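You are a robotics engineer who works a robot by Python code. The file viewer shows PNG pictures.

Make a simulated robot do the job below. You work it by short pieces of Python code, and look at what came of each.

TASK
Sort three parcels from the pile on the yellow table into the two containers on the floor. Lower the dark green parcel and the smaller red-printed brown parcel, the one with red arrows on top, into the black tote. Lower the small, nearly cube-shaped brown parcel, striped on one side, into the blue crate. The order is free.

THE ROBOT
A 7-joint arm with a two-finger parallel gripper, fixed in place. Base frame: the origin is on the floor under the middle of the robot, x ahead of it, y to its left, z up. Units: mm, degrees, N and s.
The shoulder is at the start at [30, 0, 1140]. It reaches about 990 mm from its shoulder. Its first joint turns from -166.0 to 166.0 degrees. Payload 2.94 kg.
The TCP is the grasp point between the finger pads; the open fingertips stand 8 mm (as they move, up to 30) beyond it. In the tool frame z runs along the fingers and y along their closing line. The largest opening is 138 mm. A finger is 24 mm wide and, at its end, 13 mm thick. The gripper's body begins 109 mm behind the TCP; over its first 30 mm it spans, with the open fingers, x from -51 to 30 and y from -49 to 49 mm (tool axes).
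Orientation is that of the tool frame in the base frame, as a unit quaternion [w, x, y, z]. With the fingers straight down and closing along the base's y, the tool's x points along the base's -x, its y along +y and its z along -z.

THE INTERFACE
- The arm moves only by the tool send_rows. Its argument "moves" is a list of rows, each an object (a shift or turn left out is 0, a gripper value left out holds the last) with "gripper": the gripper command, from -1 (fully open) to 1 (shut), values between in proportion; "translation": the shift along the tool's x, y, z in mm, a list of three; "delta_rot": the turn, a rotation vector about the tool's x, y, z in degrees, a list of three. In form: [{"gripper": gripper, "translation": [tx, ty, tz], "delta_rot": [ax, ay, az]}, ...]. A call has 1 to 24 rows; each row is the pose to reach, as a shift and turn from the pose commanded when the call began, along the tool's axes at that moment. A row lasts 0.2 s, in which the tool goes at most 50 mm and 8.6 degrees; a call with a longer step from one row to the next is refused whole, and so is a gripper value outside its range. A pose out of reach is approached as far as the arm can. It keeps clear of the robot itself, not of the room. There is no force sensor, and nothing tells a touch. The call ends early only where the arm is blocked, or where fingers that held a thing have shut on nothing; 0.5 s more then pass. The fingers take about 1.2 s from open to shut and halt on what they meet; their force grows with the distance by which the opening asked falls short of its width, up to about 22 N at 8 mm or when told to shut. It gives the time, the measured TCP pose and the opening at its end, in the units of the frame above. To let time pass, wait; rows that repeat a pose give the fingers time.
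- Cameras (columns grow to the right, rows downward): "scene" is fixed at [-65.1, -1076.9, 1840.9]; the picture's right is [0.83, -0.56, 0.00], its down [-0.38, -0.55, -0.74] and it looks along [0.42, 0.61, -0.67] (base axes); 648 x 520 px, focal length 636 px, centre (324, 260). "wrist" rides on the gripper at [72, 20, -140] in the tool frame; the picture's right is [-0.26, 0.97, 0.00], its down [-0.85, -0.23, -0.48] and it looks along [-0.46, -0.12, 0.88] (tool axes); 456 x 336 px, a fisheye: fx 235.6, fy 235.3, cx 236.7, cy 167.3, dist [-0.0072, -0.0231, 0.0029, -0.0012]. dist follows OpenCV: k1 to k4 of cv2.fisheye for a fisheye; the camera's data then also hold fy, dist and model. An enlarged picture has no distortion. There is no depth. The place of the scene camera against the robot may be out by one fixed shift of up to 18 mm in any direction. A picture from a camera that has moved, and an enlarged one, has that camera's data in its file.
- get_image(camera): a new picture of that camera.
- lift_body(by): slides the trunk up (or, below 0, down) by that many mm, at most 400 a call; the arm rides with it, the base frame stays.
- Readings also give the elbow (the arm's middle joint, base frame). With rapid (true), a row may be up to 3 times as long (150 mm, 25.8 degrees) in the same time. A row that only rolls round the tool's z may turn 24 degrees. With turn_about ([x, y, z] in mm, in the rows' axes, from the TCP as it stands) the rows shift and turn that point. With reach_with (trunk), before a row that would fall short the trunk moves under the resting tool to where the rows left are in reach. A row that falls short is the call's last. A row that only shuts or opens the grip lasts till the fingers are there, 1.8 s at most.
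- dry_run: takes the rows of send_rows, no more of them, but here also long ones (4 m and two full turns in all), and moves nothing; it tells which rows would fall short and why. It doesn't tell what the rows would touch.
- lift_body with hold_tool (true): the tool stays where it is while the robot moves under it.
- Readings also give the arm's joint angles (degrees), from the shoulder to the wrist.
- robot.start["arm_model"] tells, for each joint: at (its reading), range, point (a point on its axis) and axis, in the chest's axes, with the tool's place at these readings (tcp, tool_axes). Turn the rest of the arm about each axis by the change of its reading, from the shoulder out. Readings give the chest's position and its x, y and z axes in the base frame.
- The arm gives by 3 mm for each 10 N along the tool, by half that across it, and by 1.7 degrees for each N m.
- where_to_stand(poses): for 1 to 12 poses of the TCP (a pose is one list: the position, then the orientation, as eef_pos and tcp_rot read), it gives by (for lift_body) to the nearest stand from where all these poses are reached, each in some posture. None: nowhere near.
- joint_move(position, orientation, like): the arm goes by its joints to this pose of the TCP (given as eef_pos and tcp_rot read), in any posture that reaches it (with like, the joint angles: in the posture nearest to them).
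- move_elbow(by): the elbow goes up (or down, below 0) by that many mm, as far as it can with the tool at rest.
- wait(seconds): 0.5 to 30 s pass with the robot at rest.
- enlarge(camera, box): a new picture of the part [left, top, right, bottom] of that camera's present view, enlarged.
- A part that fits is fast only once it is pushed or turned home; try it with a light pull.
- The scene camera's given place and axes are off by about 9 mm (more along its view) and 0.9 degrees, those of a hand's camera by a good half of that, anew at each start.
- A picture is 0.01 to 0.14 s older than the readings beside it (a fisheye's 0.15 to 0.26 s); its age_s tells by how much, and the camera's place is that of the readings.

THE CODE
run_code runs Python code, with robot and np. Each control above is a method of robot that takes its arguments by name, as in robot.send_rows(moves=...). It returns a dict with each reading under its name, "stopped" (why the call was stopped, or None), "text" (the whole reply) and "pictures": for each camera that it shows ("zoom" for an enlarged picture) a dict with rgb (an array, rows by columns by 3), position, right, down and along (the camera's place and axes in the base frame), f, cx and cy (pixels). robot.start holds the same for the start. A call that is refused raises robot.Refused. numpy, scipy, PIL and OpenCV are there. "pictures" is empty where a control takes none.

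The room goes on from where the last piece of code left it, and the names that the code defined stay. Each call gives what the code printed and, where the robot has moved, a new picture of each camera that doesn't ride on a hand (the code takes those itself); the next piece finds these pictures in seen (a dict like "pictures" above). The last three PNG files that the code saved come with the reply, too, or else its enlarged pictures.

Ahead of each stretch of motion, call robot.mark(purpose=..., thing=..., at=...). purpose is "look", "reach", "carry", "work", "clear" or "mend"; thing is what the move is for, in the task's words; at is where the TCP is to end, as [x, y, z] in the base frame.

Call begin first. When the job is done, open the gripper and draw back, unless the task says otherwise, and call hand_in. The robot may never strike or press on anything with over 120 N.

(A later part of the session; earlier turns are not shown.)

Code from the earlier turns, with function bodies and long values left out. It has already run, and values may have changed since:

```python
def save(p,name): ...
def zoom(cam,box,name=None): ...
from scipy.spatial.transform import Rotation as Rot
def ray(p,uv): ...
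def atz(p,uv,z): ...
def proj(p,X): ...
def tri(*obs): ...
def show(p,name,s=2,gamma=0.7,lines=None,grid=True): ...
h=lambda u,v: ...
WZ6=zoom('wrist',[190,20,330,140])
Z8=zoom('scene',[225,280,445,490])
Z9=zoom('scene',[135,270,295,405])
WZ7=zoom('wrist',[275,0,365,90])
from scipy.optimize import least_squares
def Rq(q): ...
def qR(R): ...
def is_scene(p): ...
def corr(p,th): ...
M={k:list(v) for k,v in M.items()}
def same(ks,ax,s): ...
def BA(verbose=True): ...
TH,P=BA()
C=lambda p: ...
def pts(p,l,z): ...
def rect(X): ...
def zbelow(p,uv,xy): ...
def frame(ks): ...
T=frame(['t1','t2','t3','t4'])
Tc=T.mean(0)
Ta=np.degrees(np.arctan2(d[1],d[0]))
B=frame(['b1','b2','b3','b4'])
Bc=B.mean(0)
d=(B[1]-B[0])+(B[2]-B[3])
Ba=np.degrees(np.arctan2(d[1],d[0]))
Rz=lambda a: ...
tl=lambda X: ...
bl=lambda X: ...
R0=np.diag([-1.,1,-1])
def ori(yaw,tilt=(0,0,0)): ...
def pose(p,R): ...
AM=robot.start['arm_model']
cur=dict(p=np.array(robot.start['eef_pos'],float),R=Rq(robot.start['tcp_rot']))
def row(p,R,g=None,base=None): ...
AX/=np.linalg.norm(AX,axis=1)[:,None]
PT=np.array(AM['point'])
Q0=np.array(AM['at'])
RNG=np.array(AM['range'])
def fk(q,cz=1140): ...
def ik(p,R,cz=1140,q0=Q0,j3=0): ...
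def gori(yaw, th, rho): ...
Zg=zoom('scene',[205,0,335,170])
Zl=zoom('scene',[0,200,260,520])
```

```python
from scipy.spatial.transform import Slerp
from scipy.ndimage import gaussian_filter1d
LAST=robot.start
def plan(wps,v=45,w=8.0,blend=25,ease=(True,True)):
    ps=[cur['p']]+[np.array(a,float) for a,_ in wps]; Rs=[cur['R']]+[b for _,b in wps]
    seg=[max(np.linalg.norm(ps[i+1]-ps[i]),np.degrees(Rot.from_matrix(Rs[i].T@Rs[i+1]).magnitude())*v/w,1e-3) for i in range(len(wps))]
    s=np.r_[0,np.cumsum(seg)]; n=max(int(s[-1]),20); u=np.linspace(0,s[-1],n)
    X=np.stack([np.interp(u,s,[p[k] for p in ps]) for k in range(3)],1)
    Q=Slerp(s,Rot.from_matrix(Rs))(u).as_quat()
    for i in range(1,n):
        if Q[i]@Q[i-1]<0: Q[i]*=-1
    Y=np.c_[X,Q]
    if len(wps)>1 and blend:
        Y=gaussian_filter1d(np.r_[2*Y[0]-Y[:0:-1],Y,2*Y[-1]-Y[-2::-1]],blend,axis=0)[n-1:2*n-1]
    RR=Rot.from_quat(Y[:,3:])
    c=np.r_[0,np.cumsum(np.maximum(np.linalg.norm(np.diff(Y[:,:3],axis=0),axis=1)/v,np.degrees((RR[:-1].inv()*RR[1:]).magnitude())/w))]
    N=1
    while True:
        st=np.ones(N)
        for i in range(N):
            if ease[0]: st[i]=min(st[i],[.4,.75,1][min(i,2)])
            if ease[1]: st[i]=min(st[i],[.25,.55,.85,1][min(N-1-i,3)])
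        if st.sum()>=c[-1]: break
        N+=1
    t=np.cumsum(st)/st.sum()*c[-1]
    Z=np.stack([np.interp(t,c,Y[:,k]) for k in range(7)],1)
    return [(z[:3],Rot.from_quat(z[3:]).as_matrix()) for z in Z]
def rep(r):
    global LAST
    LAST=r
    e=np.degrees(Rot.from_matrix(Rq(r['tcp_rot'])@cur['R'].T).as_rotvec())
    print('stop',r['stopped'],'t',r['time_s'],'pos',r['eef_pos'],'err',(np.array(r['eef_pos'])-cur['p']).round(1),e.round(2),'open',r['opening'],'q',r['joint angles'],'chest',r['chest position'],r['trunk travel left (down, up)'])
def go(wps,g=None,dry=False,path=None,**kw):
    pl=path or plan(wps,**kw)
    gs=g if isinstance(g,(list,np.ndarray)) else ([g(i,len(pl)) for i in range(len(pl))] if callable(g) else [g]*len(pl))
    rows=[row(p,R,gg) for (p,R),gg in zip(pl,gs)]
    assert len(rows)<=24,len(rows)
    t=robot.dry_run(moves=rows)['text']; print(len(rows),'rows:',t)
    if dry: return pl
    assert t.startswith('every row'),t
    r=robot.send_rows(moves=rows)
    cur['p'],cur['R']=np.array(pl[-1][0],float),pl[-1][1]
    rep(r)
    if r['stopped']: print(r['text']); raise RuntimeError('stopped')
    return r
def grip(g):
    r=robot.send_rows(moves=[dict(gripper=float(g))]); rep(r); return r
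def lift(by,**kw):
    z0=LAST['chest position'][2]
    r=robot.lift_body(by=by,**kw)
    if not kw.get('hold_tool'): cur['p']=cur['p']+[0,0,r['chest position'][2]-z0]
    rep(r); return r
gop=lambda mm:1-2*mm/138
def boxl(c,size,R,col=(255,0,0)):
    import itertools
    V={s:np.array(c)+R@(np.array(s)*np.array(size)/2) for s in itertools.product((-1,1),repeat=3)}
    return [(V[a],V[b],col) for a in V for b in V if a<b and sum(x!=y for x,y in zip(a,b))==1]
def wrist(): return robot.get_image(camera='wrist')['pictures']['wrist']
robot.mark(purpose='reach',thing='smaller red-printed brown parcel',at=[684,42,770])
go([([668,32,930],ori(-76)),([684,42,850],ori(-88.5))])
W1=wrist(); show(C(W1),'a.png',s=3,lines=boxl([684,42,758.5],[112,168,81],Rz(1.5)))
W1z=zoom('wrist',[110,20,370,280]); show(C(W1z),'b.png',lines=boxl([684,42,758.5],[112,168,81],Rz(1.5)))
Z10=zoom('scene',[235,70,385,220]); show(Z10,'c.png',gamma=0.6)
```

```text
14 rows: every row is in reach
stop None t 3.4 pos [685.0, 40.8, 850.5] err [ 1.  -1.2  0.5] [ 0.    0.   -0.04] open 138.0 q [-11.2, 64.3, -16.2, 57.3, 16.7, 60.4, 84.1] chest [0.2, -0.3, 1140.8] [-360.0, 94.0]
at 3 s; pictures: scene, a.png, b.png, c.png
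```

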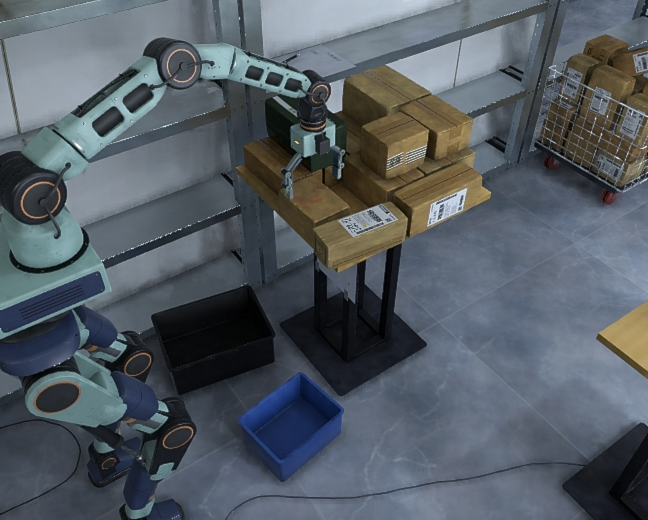

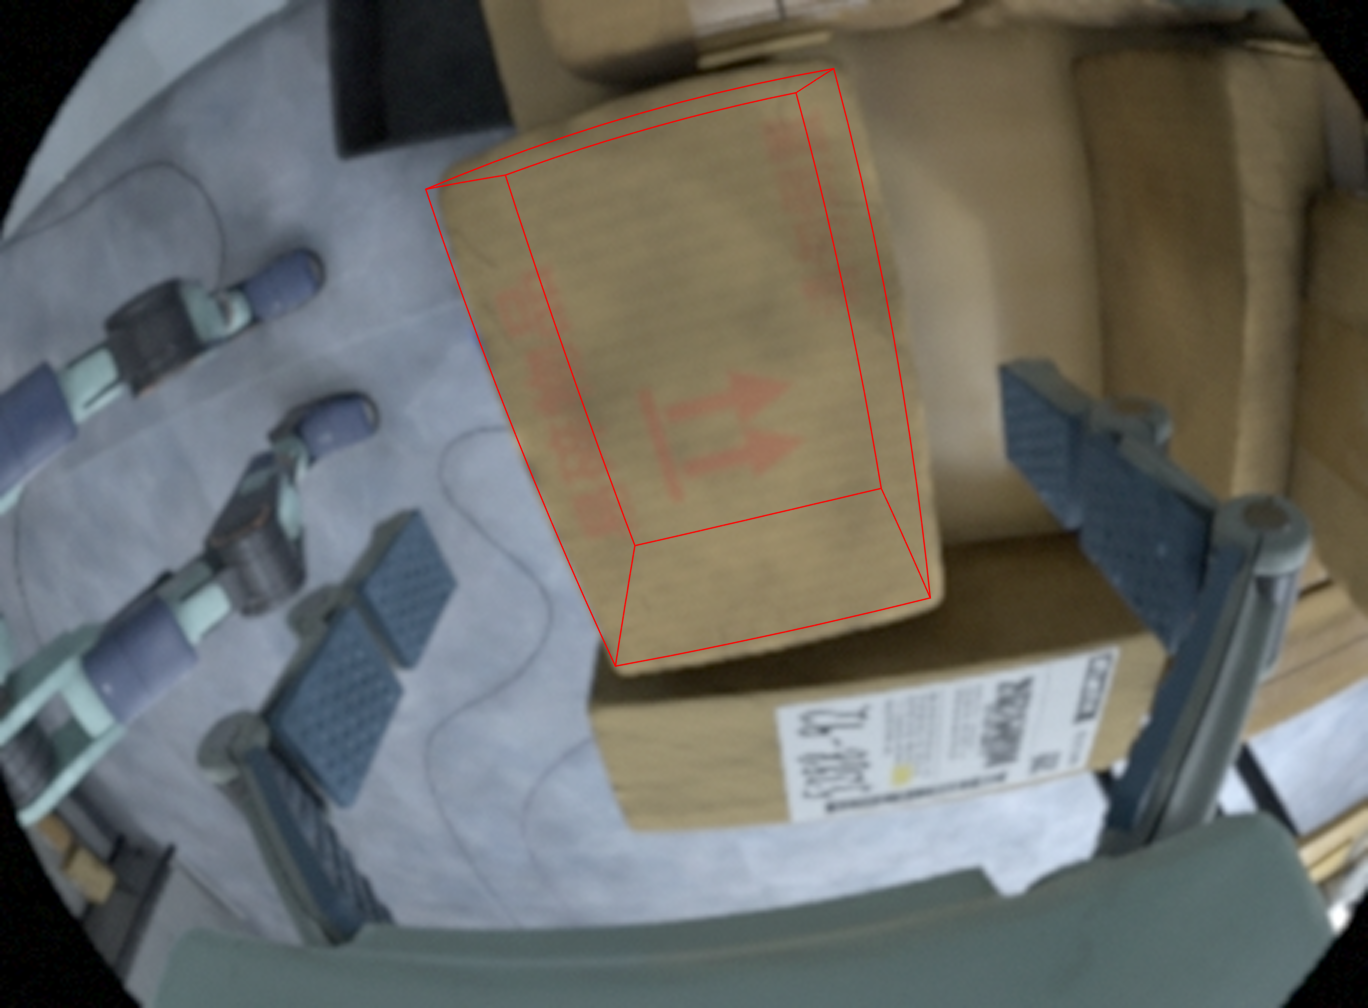

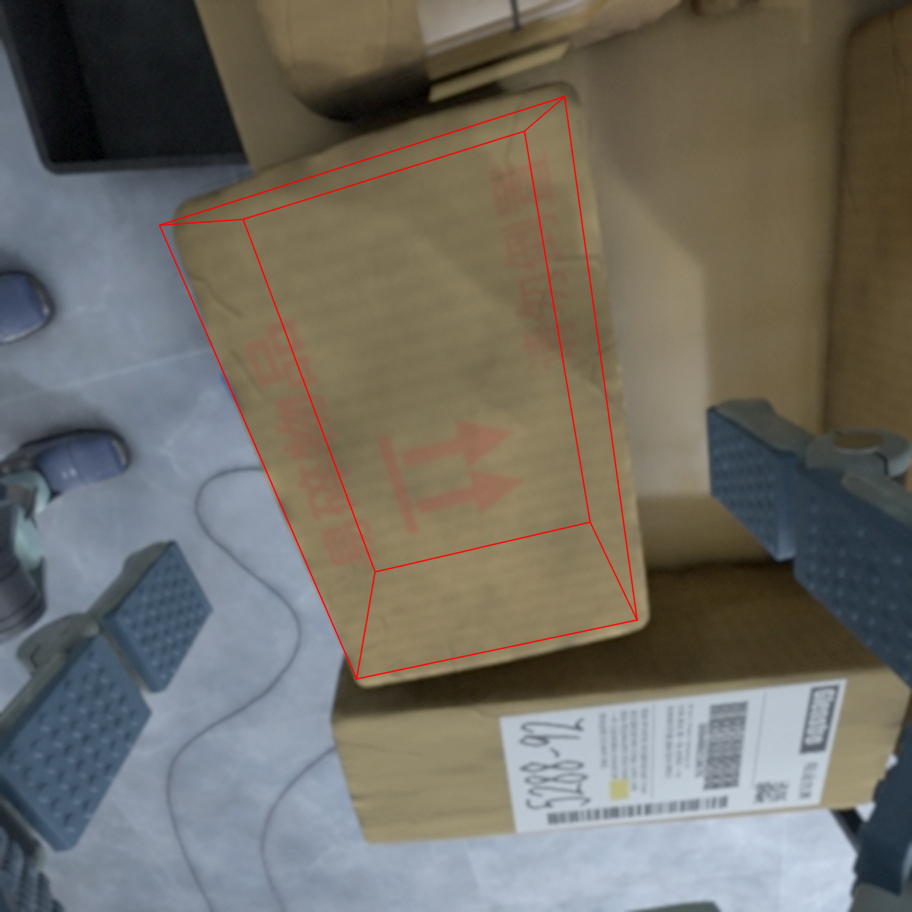

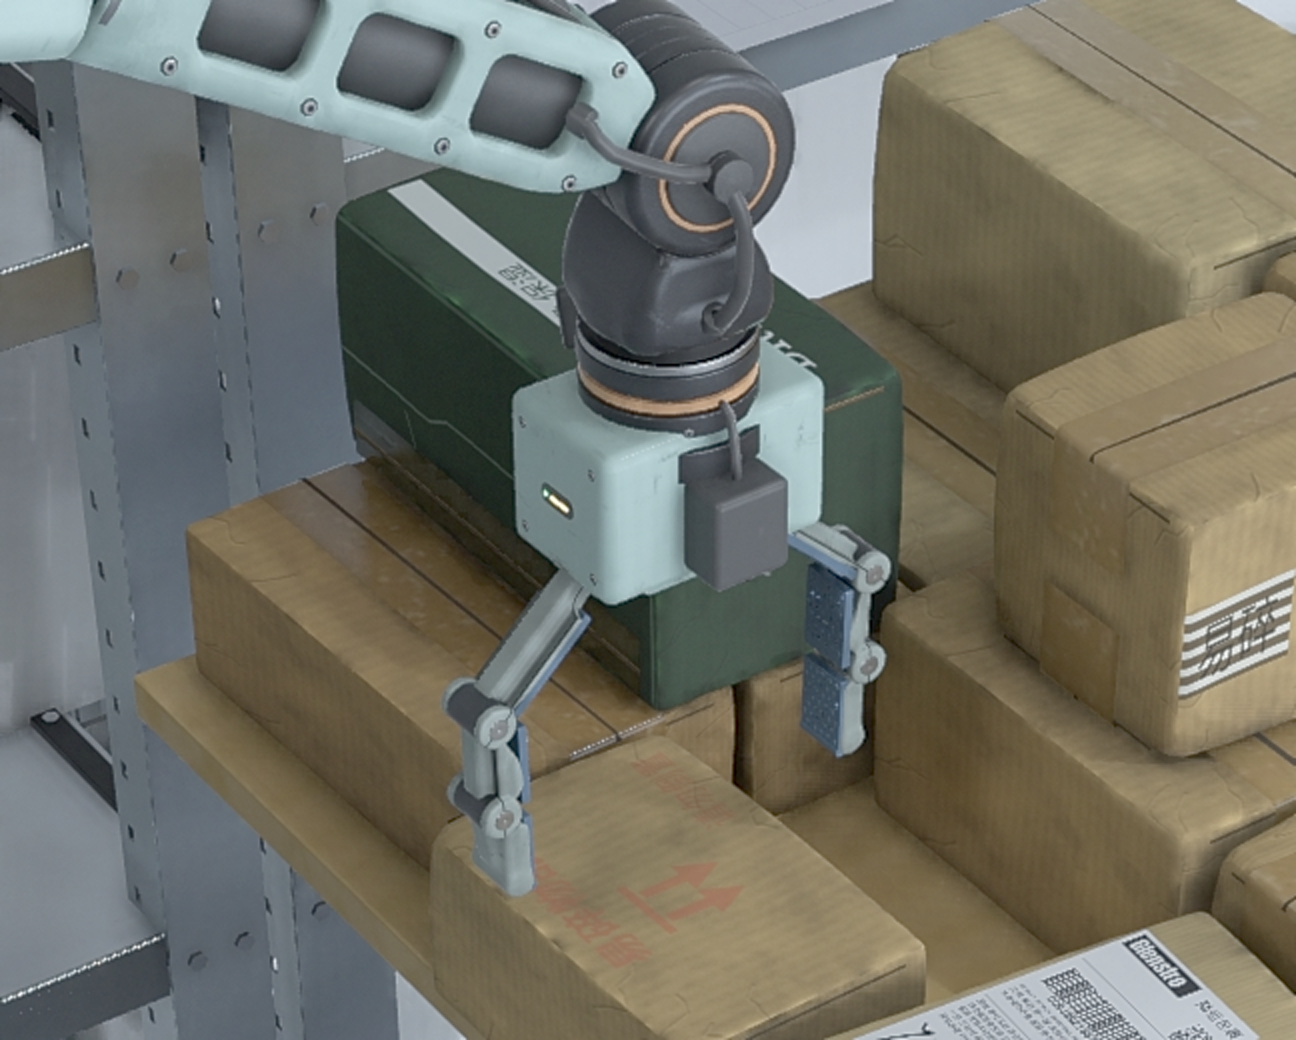

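```python
for k,uv in dict(arr1=(513,433),arr2=(523,481),bar1=(385,437),bar2=(411,531),lab1=(501,717),lab2=(518,832),lab3=(820,806),lab4=(846,679)).items(): M[k].append((W1z,h(*uv)))
Rm=Rq(LAST['tcp_rot']);pm=np.array(LAST['eef_pos'])
for k,uv,l in [('pad5',(800,725),[12,70,7.4]),('pad6',(836,755),[-12,70,7.4])]:
    X=pm+Rm@l; print(proj(C(Z10),X)*2,uv)
M['pad5']=[(Z10,h(800,725)),(W1z,h(707,410))]; M['pad6']=[(Z10,h(836,755)),(W1z,h(711,494))]
TH,P=BA()
rect(pts(W1z,[(357,689),(652,623),(573,80),(167,212)],799))
W1g=zoom('wrist',[230,0,456,60]); show(C(W1g),'a.png',lines=boxl([806,264,853],[120,239,116],Rz(0.5)))
```

```text
[[805.69 715.65]] (800, 725)
[[843.51 745.36]] (836, 755)
th [-7.99 -4.73  6.38 -1.25  0.83  0.22 -0.4  -1.26  7.81 -0.35  0.17 -0.01] sd [4.07 4.27 4.26 0.16 0.14 0.18 0.91 0.98 1.72 0.13 0.18 0.19] cost 22.31825495932619
lab1 [682.6 -74.2 802.4] [0.7 1.  1.7] [-0.3 -0.1] [-0.4  0.5] [-0.  -0.2]
lab2 [ 676.2 -147.8  802.5] [0.8 1.  1.7] [ 0.1 -0.2] [-0.2  0.2] [-0.5 -0.2]
lab3 [ 810.5 -159.   803.9] [1.  1.2 1.8] [ 0.3 -0.4] [-0.4  0.4] [-1.  -0.8]
lab4 [817.2 -85.7 802.8] [0.9 1.1 1.8] [ 0.4 -0.6] [-0.3 -0.5] [-0.4 -0.2]
arr1 [708.4  43.1 800.7] [0.7 0.8 1.9] [ 0.5 -0. ] [0.1 0.3] [-0.6 -0.2]
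arr2 [708.9  25.7 799.9] [0.7 0.8 1.9] [0.3 0.1] [0.2 0.1] [-0.4 -0. ]
bar1 [669.4  50.7 799.8] [0.7 0.8 1.9] [ 0.3 -0.4] [-0.1 -1.1] [0.4 0.1]
bar2 [669.9  16.4 801.6] [0.7 0.8 1.8] [-1.   0.1] [ 0.2 -0.4] [1.7 0.5]
cube1 [870.5  28.1 930. ] [1.5 1.4 2.2] [-0.4  1.2] [0.5 1.3]
cube2 [1008.    27.2  932.9] [1.8 1.7 2.3] [-0.  0.] [0. 0.]
gs1 [773.  142.5 911.8] [1.8 1.7 2.5] [-0.4  0.8] [0.2 0.8]
gs2 [788.2 141.5 913.6] [1.8 1.7 2.5] [ 0.  -0.1] [-0.  -0.1]
under [914.2 -69.9 819.5] [1.5 1.5 2.2] [ 0.1 -0.2] [-0.1 -0.3]
f1 [ 688.2 -302.6   -0.6] [4.3 4.7 2. ] [ 1.  -2.8] [-3.  -2.6]
f2 [ 724.2 -366.1   -0.1] [4.2 4.4 2. ] [ 0.6 -0.6] [-0.5 -1.1]
f3 [ 804.4 -446.6   -0. ] [4.4 4.4 2. ] [-0.  -0.1] [-0.2 -0. ]
p1 [1079.3 -726.2    7.1] [4.5 4.1 2.5] [ 0.2 -0.2] [-0.  -0.4]
p2 [1470.2 -732.9   10.6] [5.8 4.7 3.2] [0.3 0.7] [ 1.4 -0.3]
tc1 [ 999.5 -661.   718.1] [2.7 2.6 2.4] [ 0.2 -0.3] [-0.1 -0.3]
tc2 [ 999.2 -660.1  699.9] [2.7 2.6 2.4] [-0.2  0.3] [0.1 0.4]
leg [813.   22.1   8.2] [3.1 3.7 2.7] [-0.1  0.5] [0.5 0.3]
p3 [717.3 -75.6   6.9] [3.  3.5 2.6] [-0.6  0.1] [-0.1  0.8]
p4 [716.6 317.8   5.9] [3.1 4.  2.8] [ 0.  -0.5] [-0.4 -0.3]
b1 [360.6 -35.6 127.1] [2.4 3.1 2.7] [ 0.8 -0.3] [-0.1 -0.9]
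b2 [602.2   0.2 127.5] [2.5 3.1 2.8] [0.1 0.7] [0.7 0.1]
b3 [ 632.7 -183.7  127.3] [2.7 3.  2.7] [-0.5  0.2] [0.  0.8]
b4 [ 388.  -221.1  127.1] [2.5 3.1 2.7] [ 0.3 -0.3] [-0.2 -0.5]
t1 [266.7 250.7 147.3] [2.3 3.1 3.3] [-0.7 -0.1] [-0.3  0.7]
t2 [313.9 494.9 147.5] [2.5 3.5 3.4] [-0.5  0.2] [0.1 0.7]
t3 [655.3 429.4 147.2] [2.7 3.4 3.4] [ 0.1 -0.3] [-0.2 -0.3]
t4 [608.3 185.7 147.3] [2.4 2.9 3.3] [ 0.1 -0.2] [-0.2 -0.2]
s1 [731.  541.2  22.4] [3.8 5.6 6.8] [ 0.2 -0. ] [ 0.1 -0.3]
s2 [759.2 541.7  22. ] [3.9 5.7 6.9] [ 0.3 -0. ] [ 0.1 -0.5]
pad1 [ 492.2  -16.9 1106.7] [0.6 0.8 1.4] [ 0.5 -0.2] [ 0.7 -1. ]
pad2 [ 515.6  -16.9 1106.7] [0.6 0.8 1.4] [-0.8  0.5] [0.5 0.3]
pad3 [ 492.2 -155.  1106.7] [0.6 0.8 1.4] [-0.2  0.1]
pad4 [ 515.7 -155.  1106.8] [0.6 0.8 1.4] [ 0.3 -0.9]
pad5 [753.6  52.6 840.7] [1.4 1.4 2.7] [-0.3  0.2] [0.2 0.1]
pad6 [754.1  29.4 840.4] [1.4 1.5 2.6] [-0.2  0.1] [0.1 0. ]
[[629.0, -49.0, 799.0], [747.0, -44.0, 799.0], [739.0, 128.0, 799.0], [630.0, 125.0, 799.0]] c [686.1  40.1 799. ] len [np.float64(117.9), np.float64(172.0), np.float64(109.4), np.float64(174.1)] ang [np.float64(2.6), np.float64(92.4), np.float64(-178.3), np.float64(-90.3)]
at 3 s; pictures: a.png
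```

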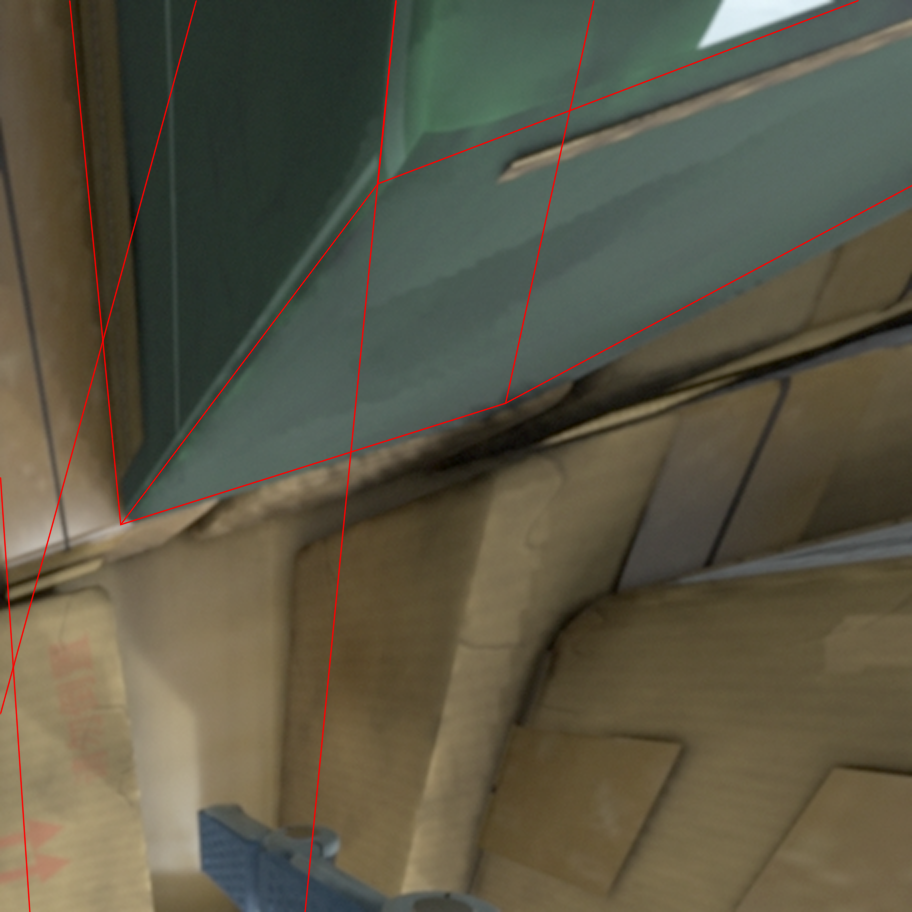

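```python
M['gs1'].append((W1g,h(697,49)))
cur['p']=cur['p']+[0.8,-0.8,0.4]
robot.mark(purpose='reach',thing='smaller red-printed brown parcel',at=[686,40.5,770])
go([([686,40.5,770],ori(-88.6))],v=35)
grip(1)
W2=wrist(); show(C(W2),'a.png',s=3,lines=boxl([686,40.5,759.5],[113,172,81],Rz(1.4)))
Z11=zoom('scene',[250,130,380,260]); show(Z11,'c.png',gamma=0.6)
```

```text
5 rows: every row is in reach
stop None t 4.8 pos [684.7, 40.3, 769.8] err [-1.3 -0.2 -0.2] [0.   0.   0.06] open 138.0 q [-10.3, 72.5, -15.1, 54.5, 17.6, 54.9, 83.8] chest [0.4, -0.2, 1140.8] [-360.0, 94.0]
stop None t 6.0 pos [684.1, 39.6, 769.6] err [-1.9 -0.9 -0.4] [ 0.08 -0.08  0.06] open 115.8 q [-10.3, 72.3, -15.1, 54.9, 17.6, 54.6, 83.8] chest [0.1, -0.2, 1140.8] [-360.0, 94.0]
at 6 s; pictures: scene, a.png, c.png
```

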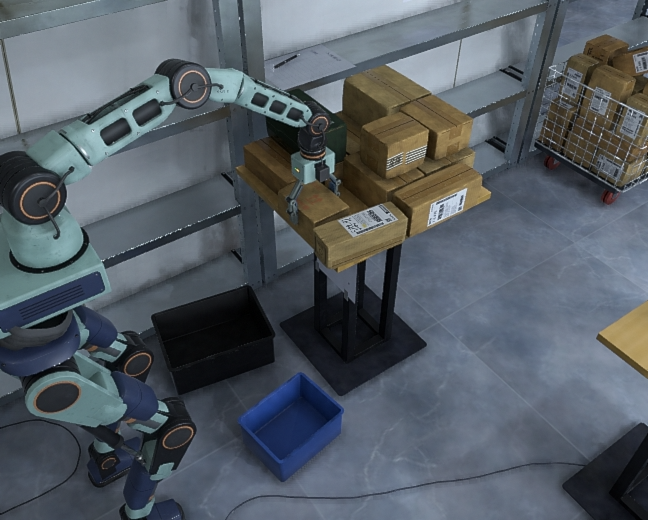

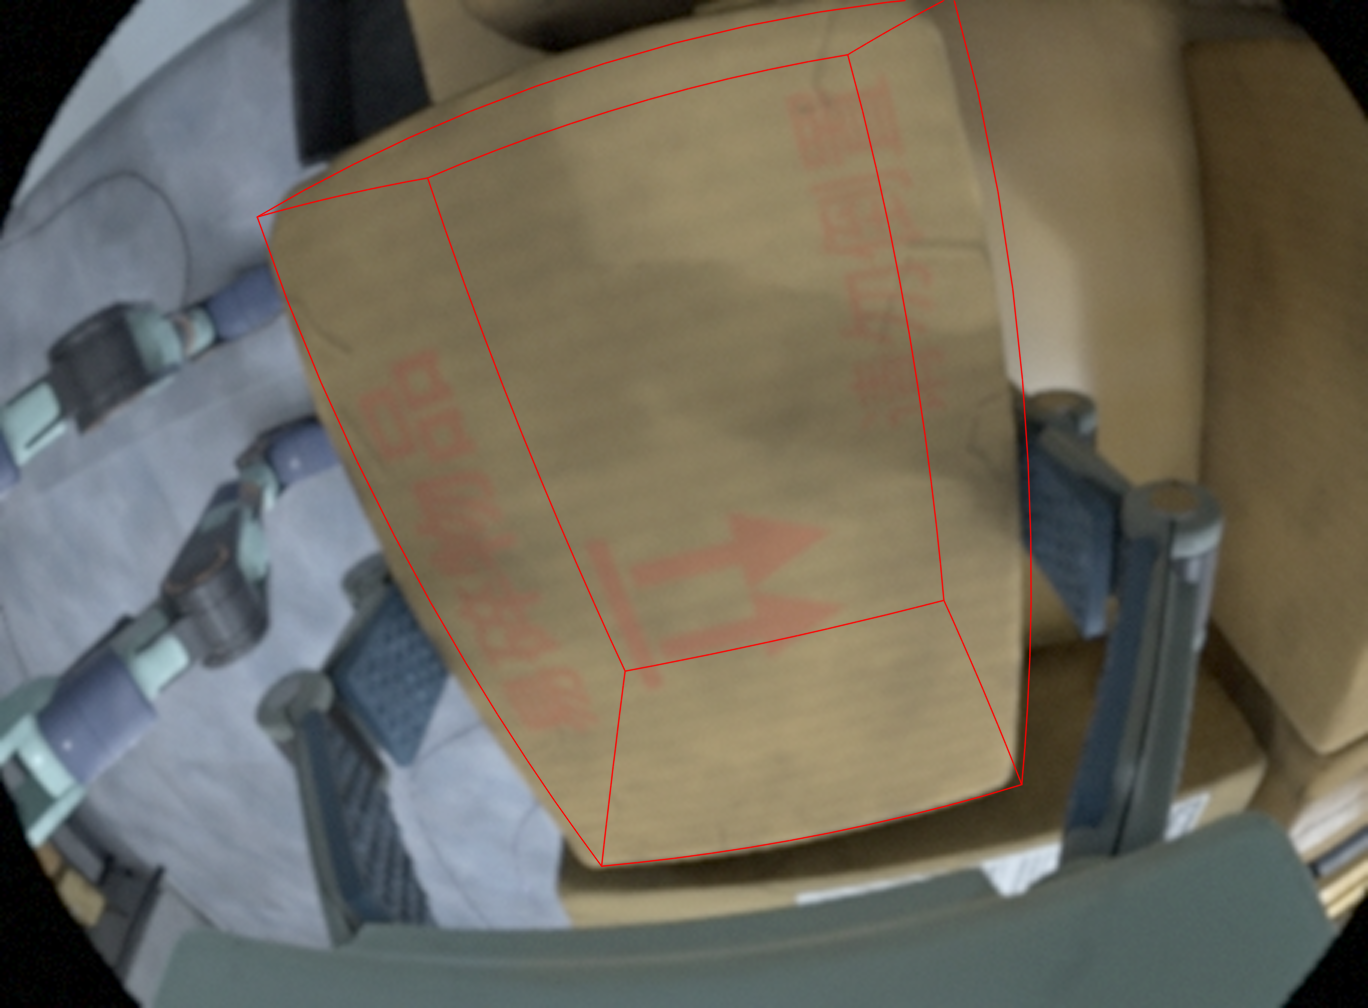

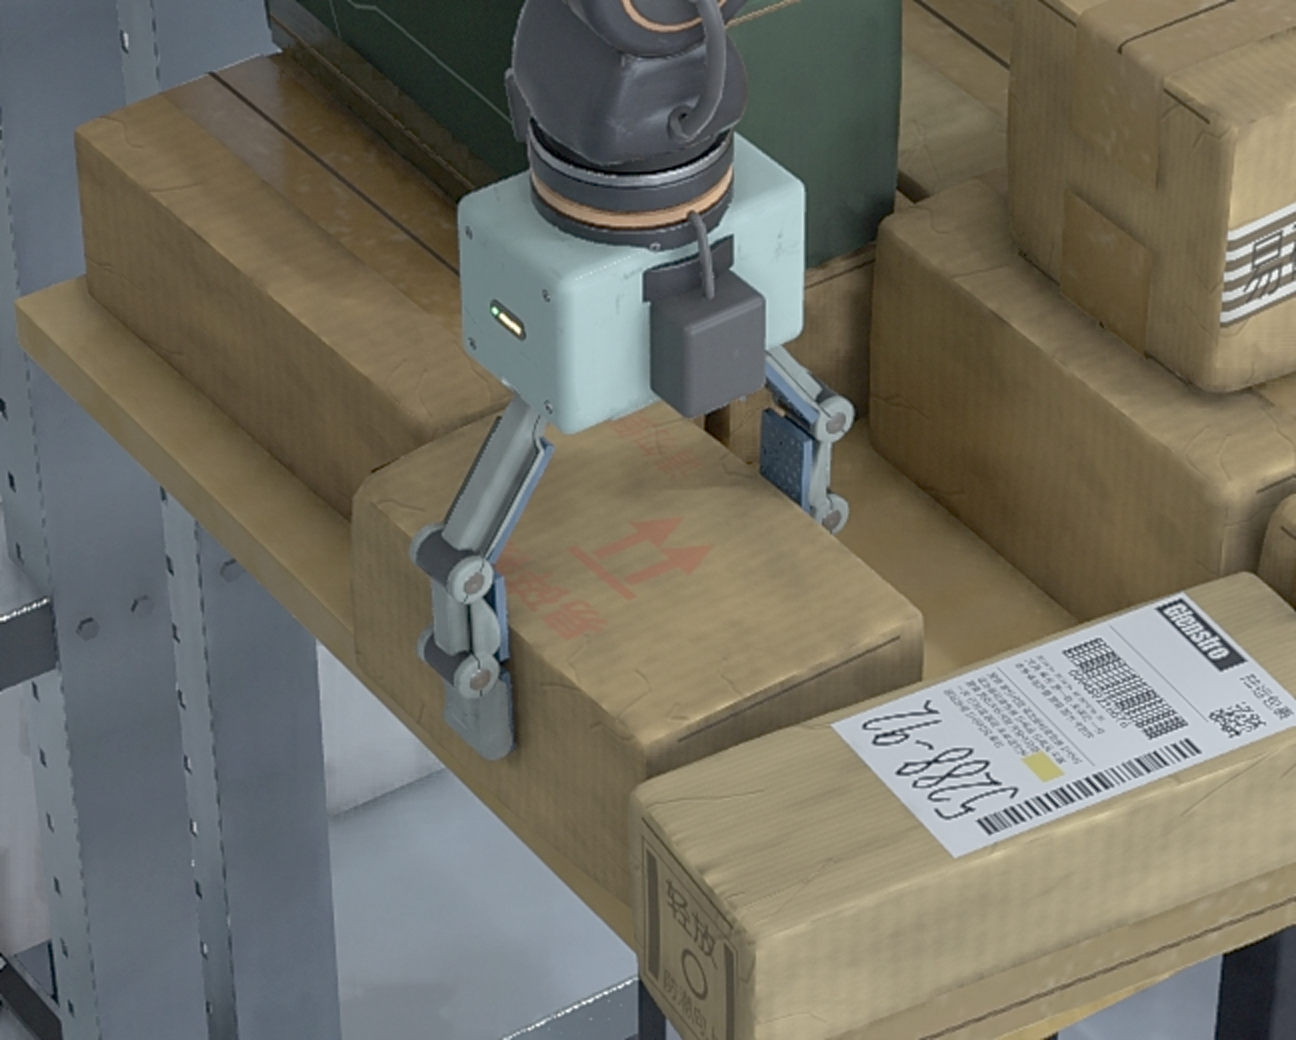

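```python
def cont():
    global T,Tc,Ta,B,Bc,Ba
    T=frame(['t1','t2','t3','t4']); Tc=T.mean(0); d=(T[2]-T[1])+(T[3]-T[0]); Ta=np.degrees(np.arctan2(d[1],d[0])); print('tote',Tc,Ta)
    B=frame(['b1','b2','b3','b4']); Bc=B.mean(0); d=(B[1]-B[0])+(B[2]-B[3]); Ba=np.degrees(np.arctan2(d[1],d[0])); print('blue',Bc,Ba)
cont()
tw=lambda x,y,z:Rz(Ta)@[x,y,z]+[Tc[0],Tc[1],0]
bw=lambda x,y,z:Rz(Ba)@[x,y,z]+[Bc[0],Bc[1],0]
robot.mark(purpose='carry',thing='smaller red-printed brown parcel',at=[float(v) for v in tw(-82,0,57)])
go([([684,39,885],ori(-88.6)),([520,160,870],ori(-94)),(tw(-80,0,690),ori(-90+Ta))])
assert LAST['opening']>108
W3=wrist(); show(C(W3),'a.png',s=3,lines=boxl(tw(0,0,74),[352,253,148],Rz(Ta)),gamma=0.5)
Z12=zoom('scene',[255,80,365,180]); show(Z12,'b.png',gamma=0.55)
lift(-360)
W4=wrist(); show(C(W4),'c.png',s=3,lines=boxl(tw(0,0,74),[352,253,148],Rz(Ta)),gamma=0.5)
```

```text
tote [461.05 340.18 147.32] -10.819532862143884
blue [ 495.89 -110.06  127.26] 8.569436074197808
16 rows: every row is in reach
stop None t 9.7 pos [383.0, 355.4, 690.7] err [0.5 0.2 0.7] [-0.22  0.27 -0.14] open 115.8 q [-55.4, 64.1, -13.4, 94.5, 29.2, 25.3, 123.5] chest [0.6, -0.1, 1140.8] [-360.0, 94.0]
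stop None t 14.5 pos [382.2, 354.2, 330.7] err [-0.3 -1.  -0.1] [-0.22  0.26 -0.05] open 115.8 q [-55.1, 64.2, -13.1, 94.5, 28.9, 25.0, 123.6] chest [0.8, -1.0, 781.6] [0.0, 454.0]
at 14 s; pictures: scene, a.png, b.png, c.png
```

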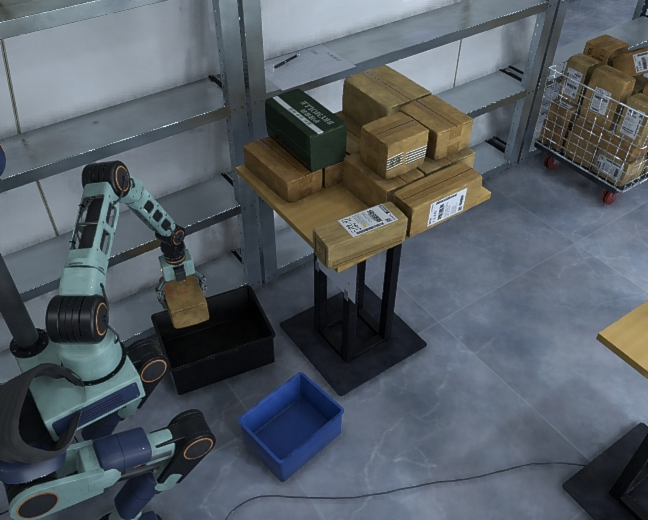

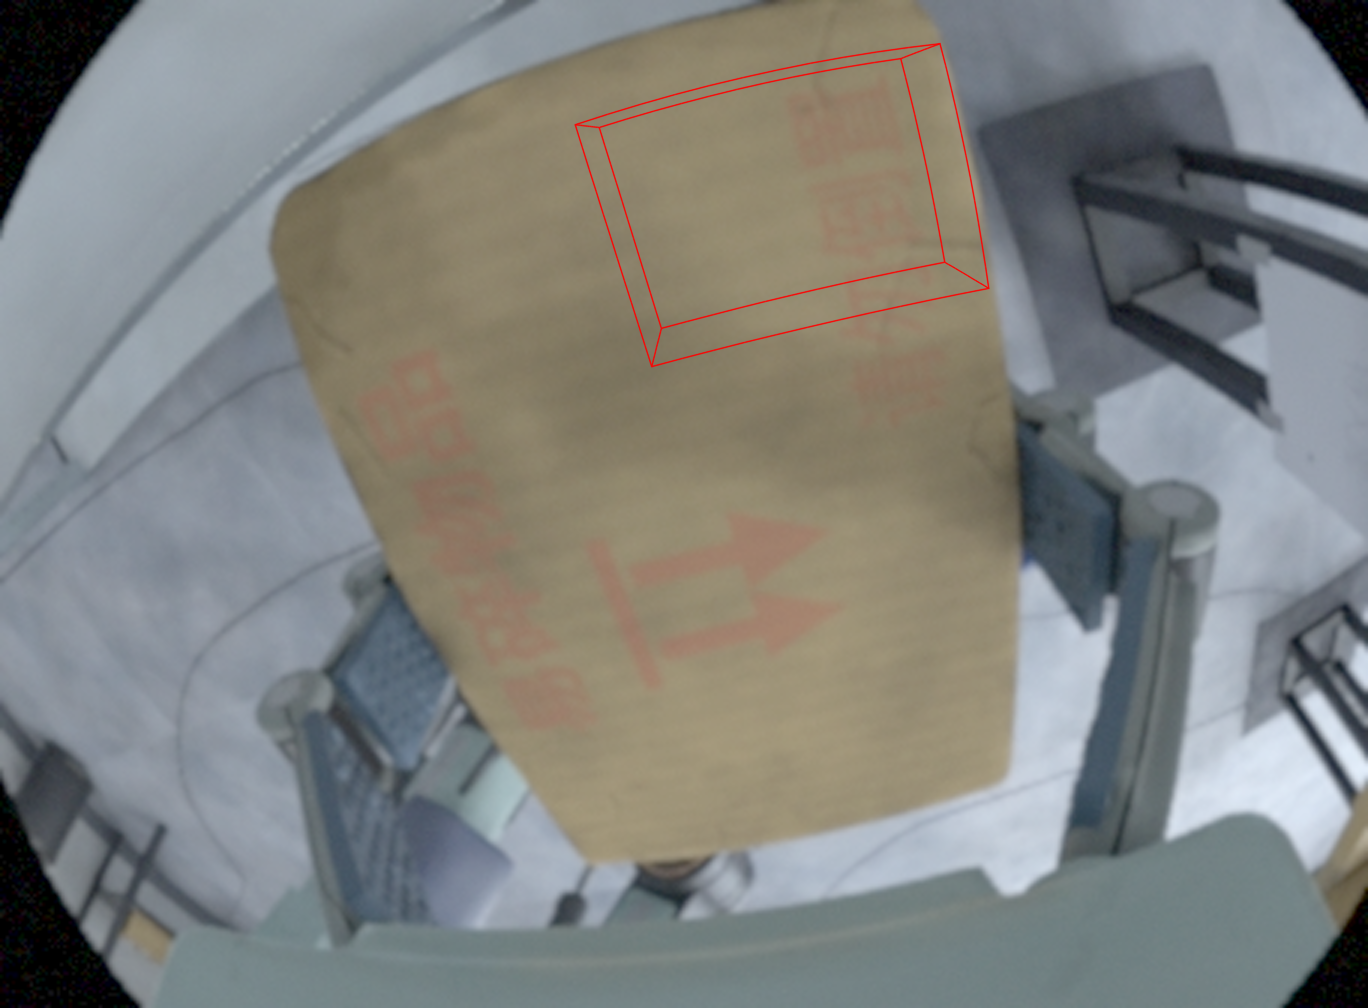

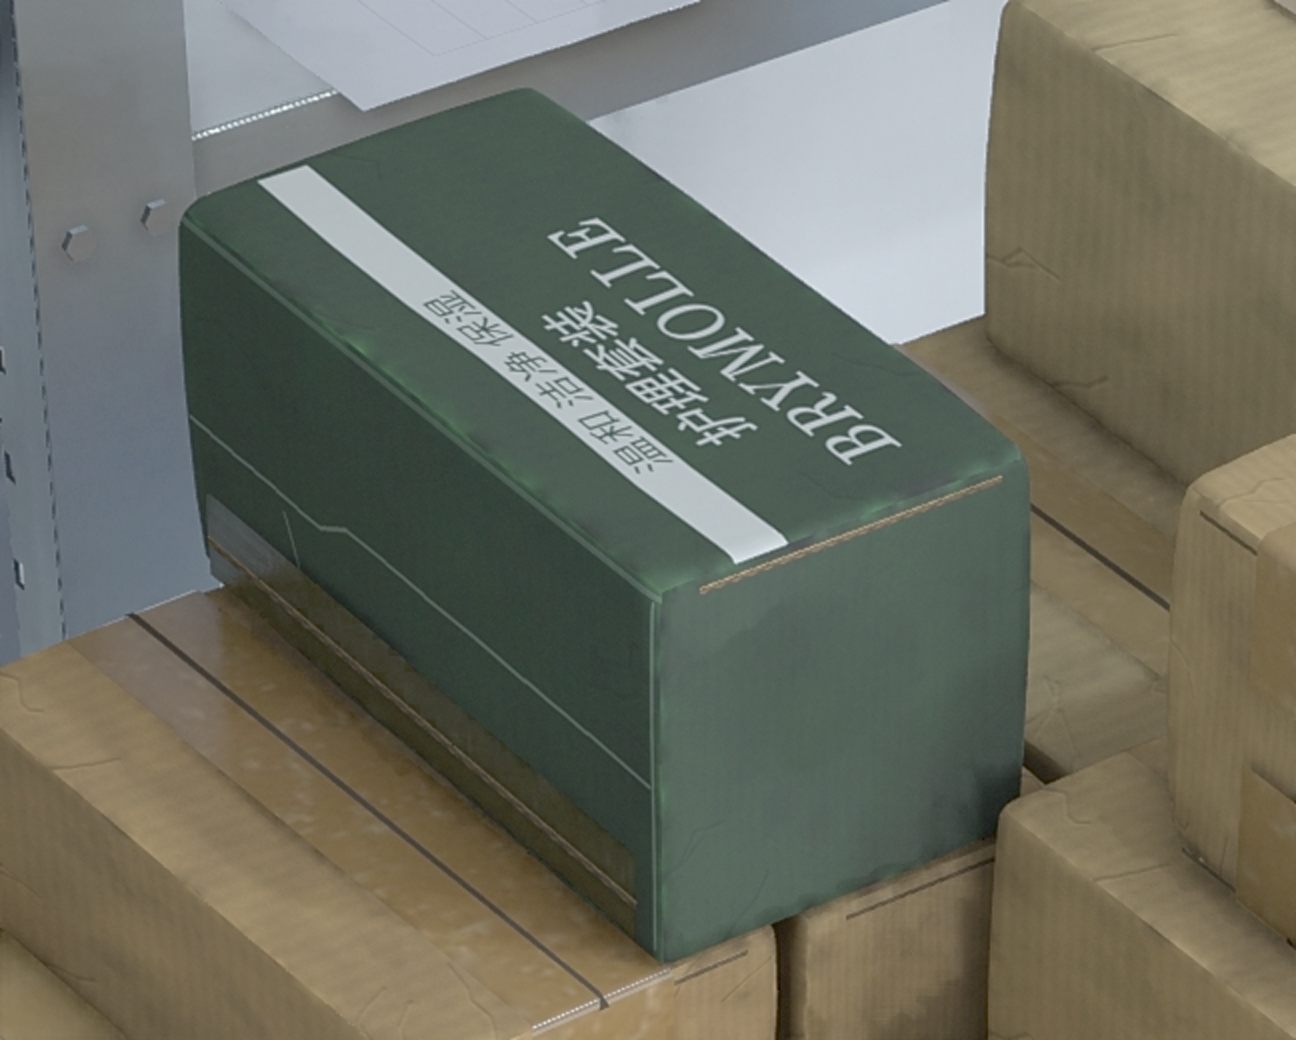

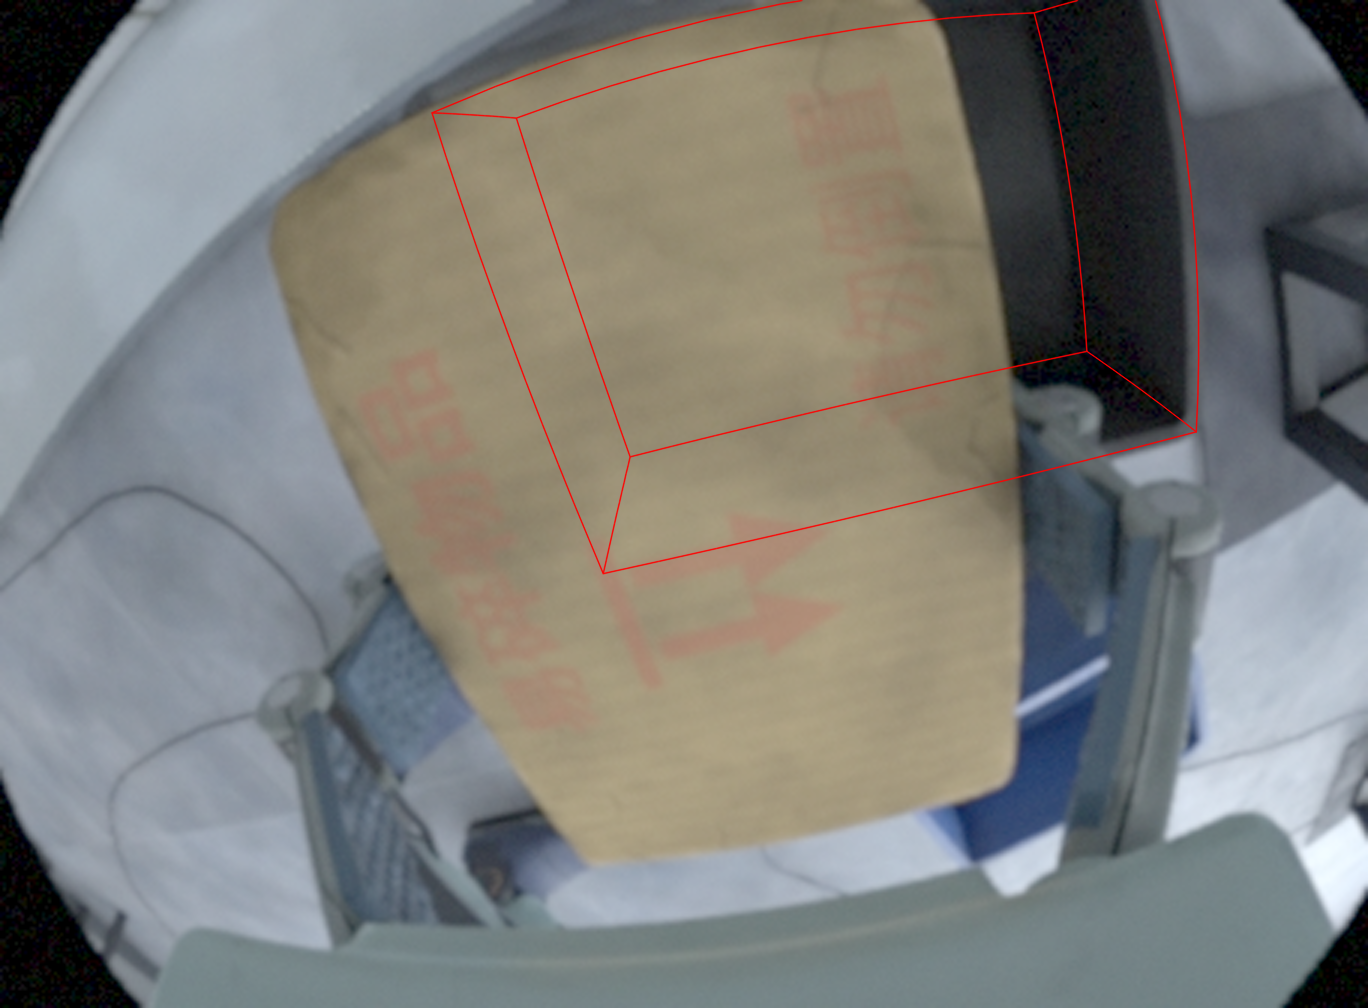

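```python
W4a=zoom('wrist',[320,20,456,180]); show(W4a,'a.png',gamma=0.5)
W4b=zoom('wrist',[110,0,400,60]); show(W4b,'b.png',gamma=0.5,s=3)
Z13=zoom('scene',[135,230,285,400]); 
Rm=Rq(LAST['tcp_rot']);pm=np.array(LAST['eef_pos']); POSE4=(pm,Rm)
show(C(Z13),'c.png',gamma=0.55,lines=boxl(pm+Rm@[0,0,10],[173,116,81],Rm))
```

```text
at 14 s; pictures: a.png, b.png, c.png
```

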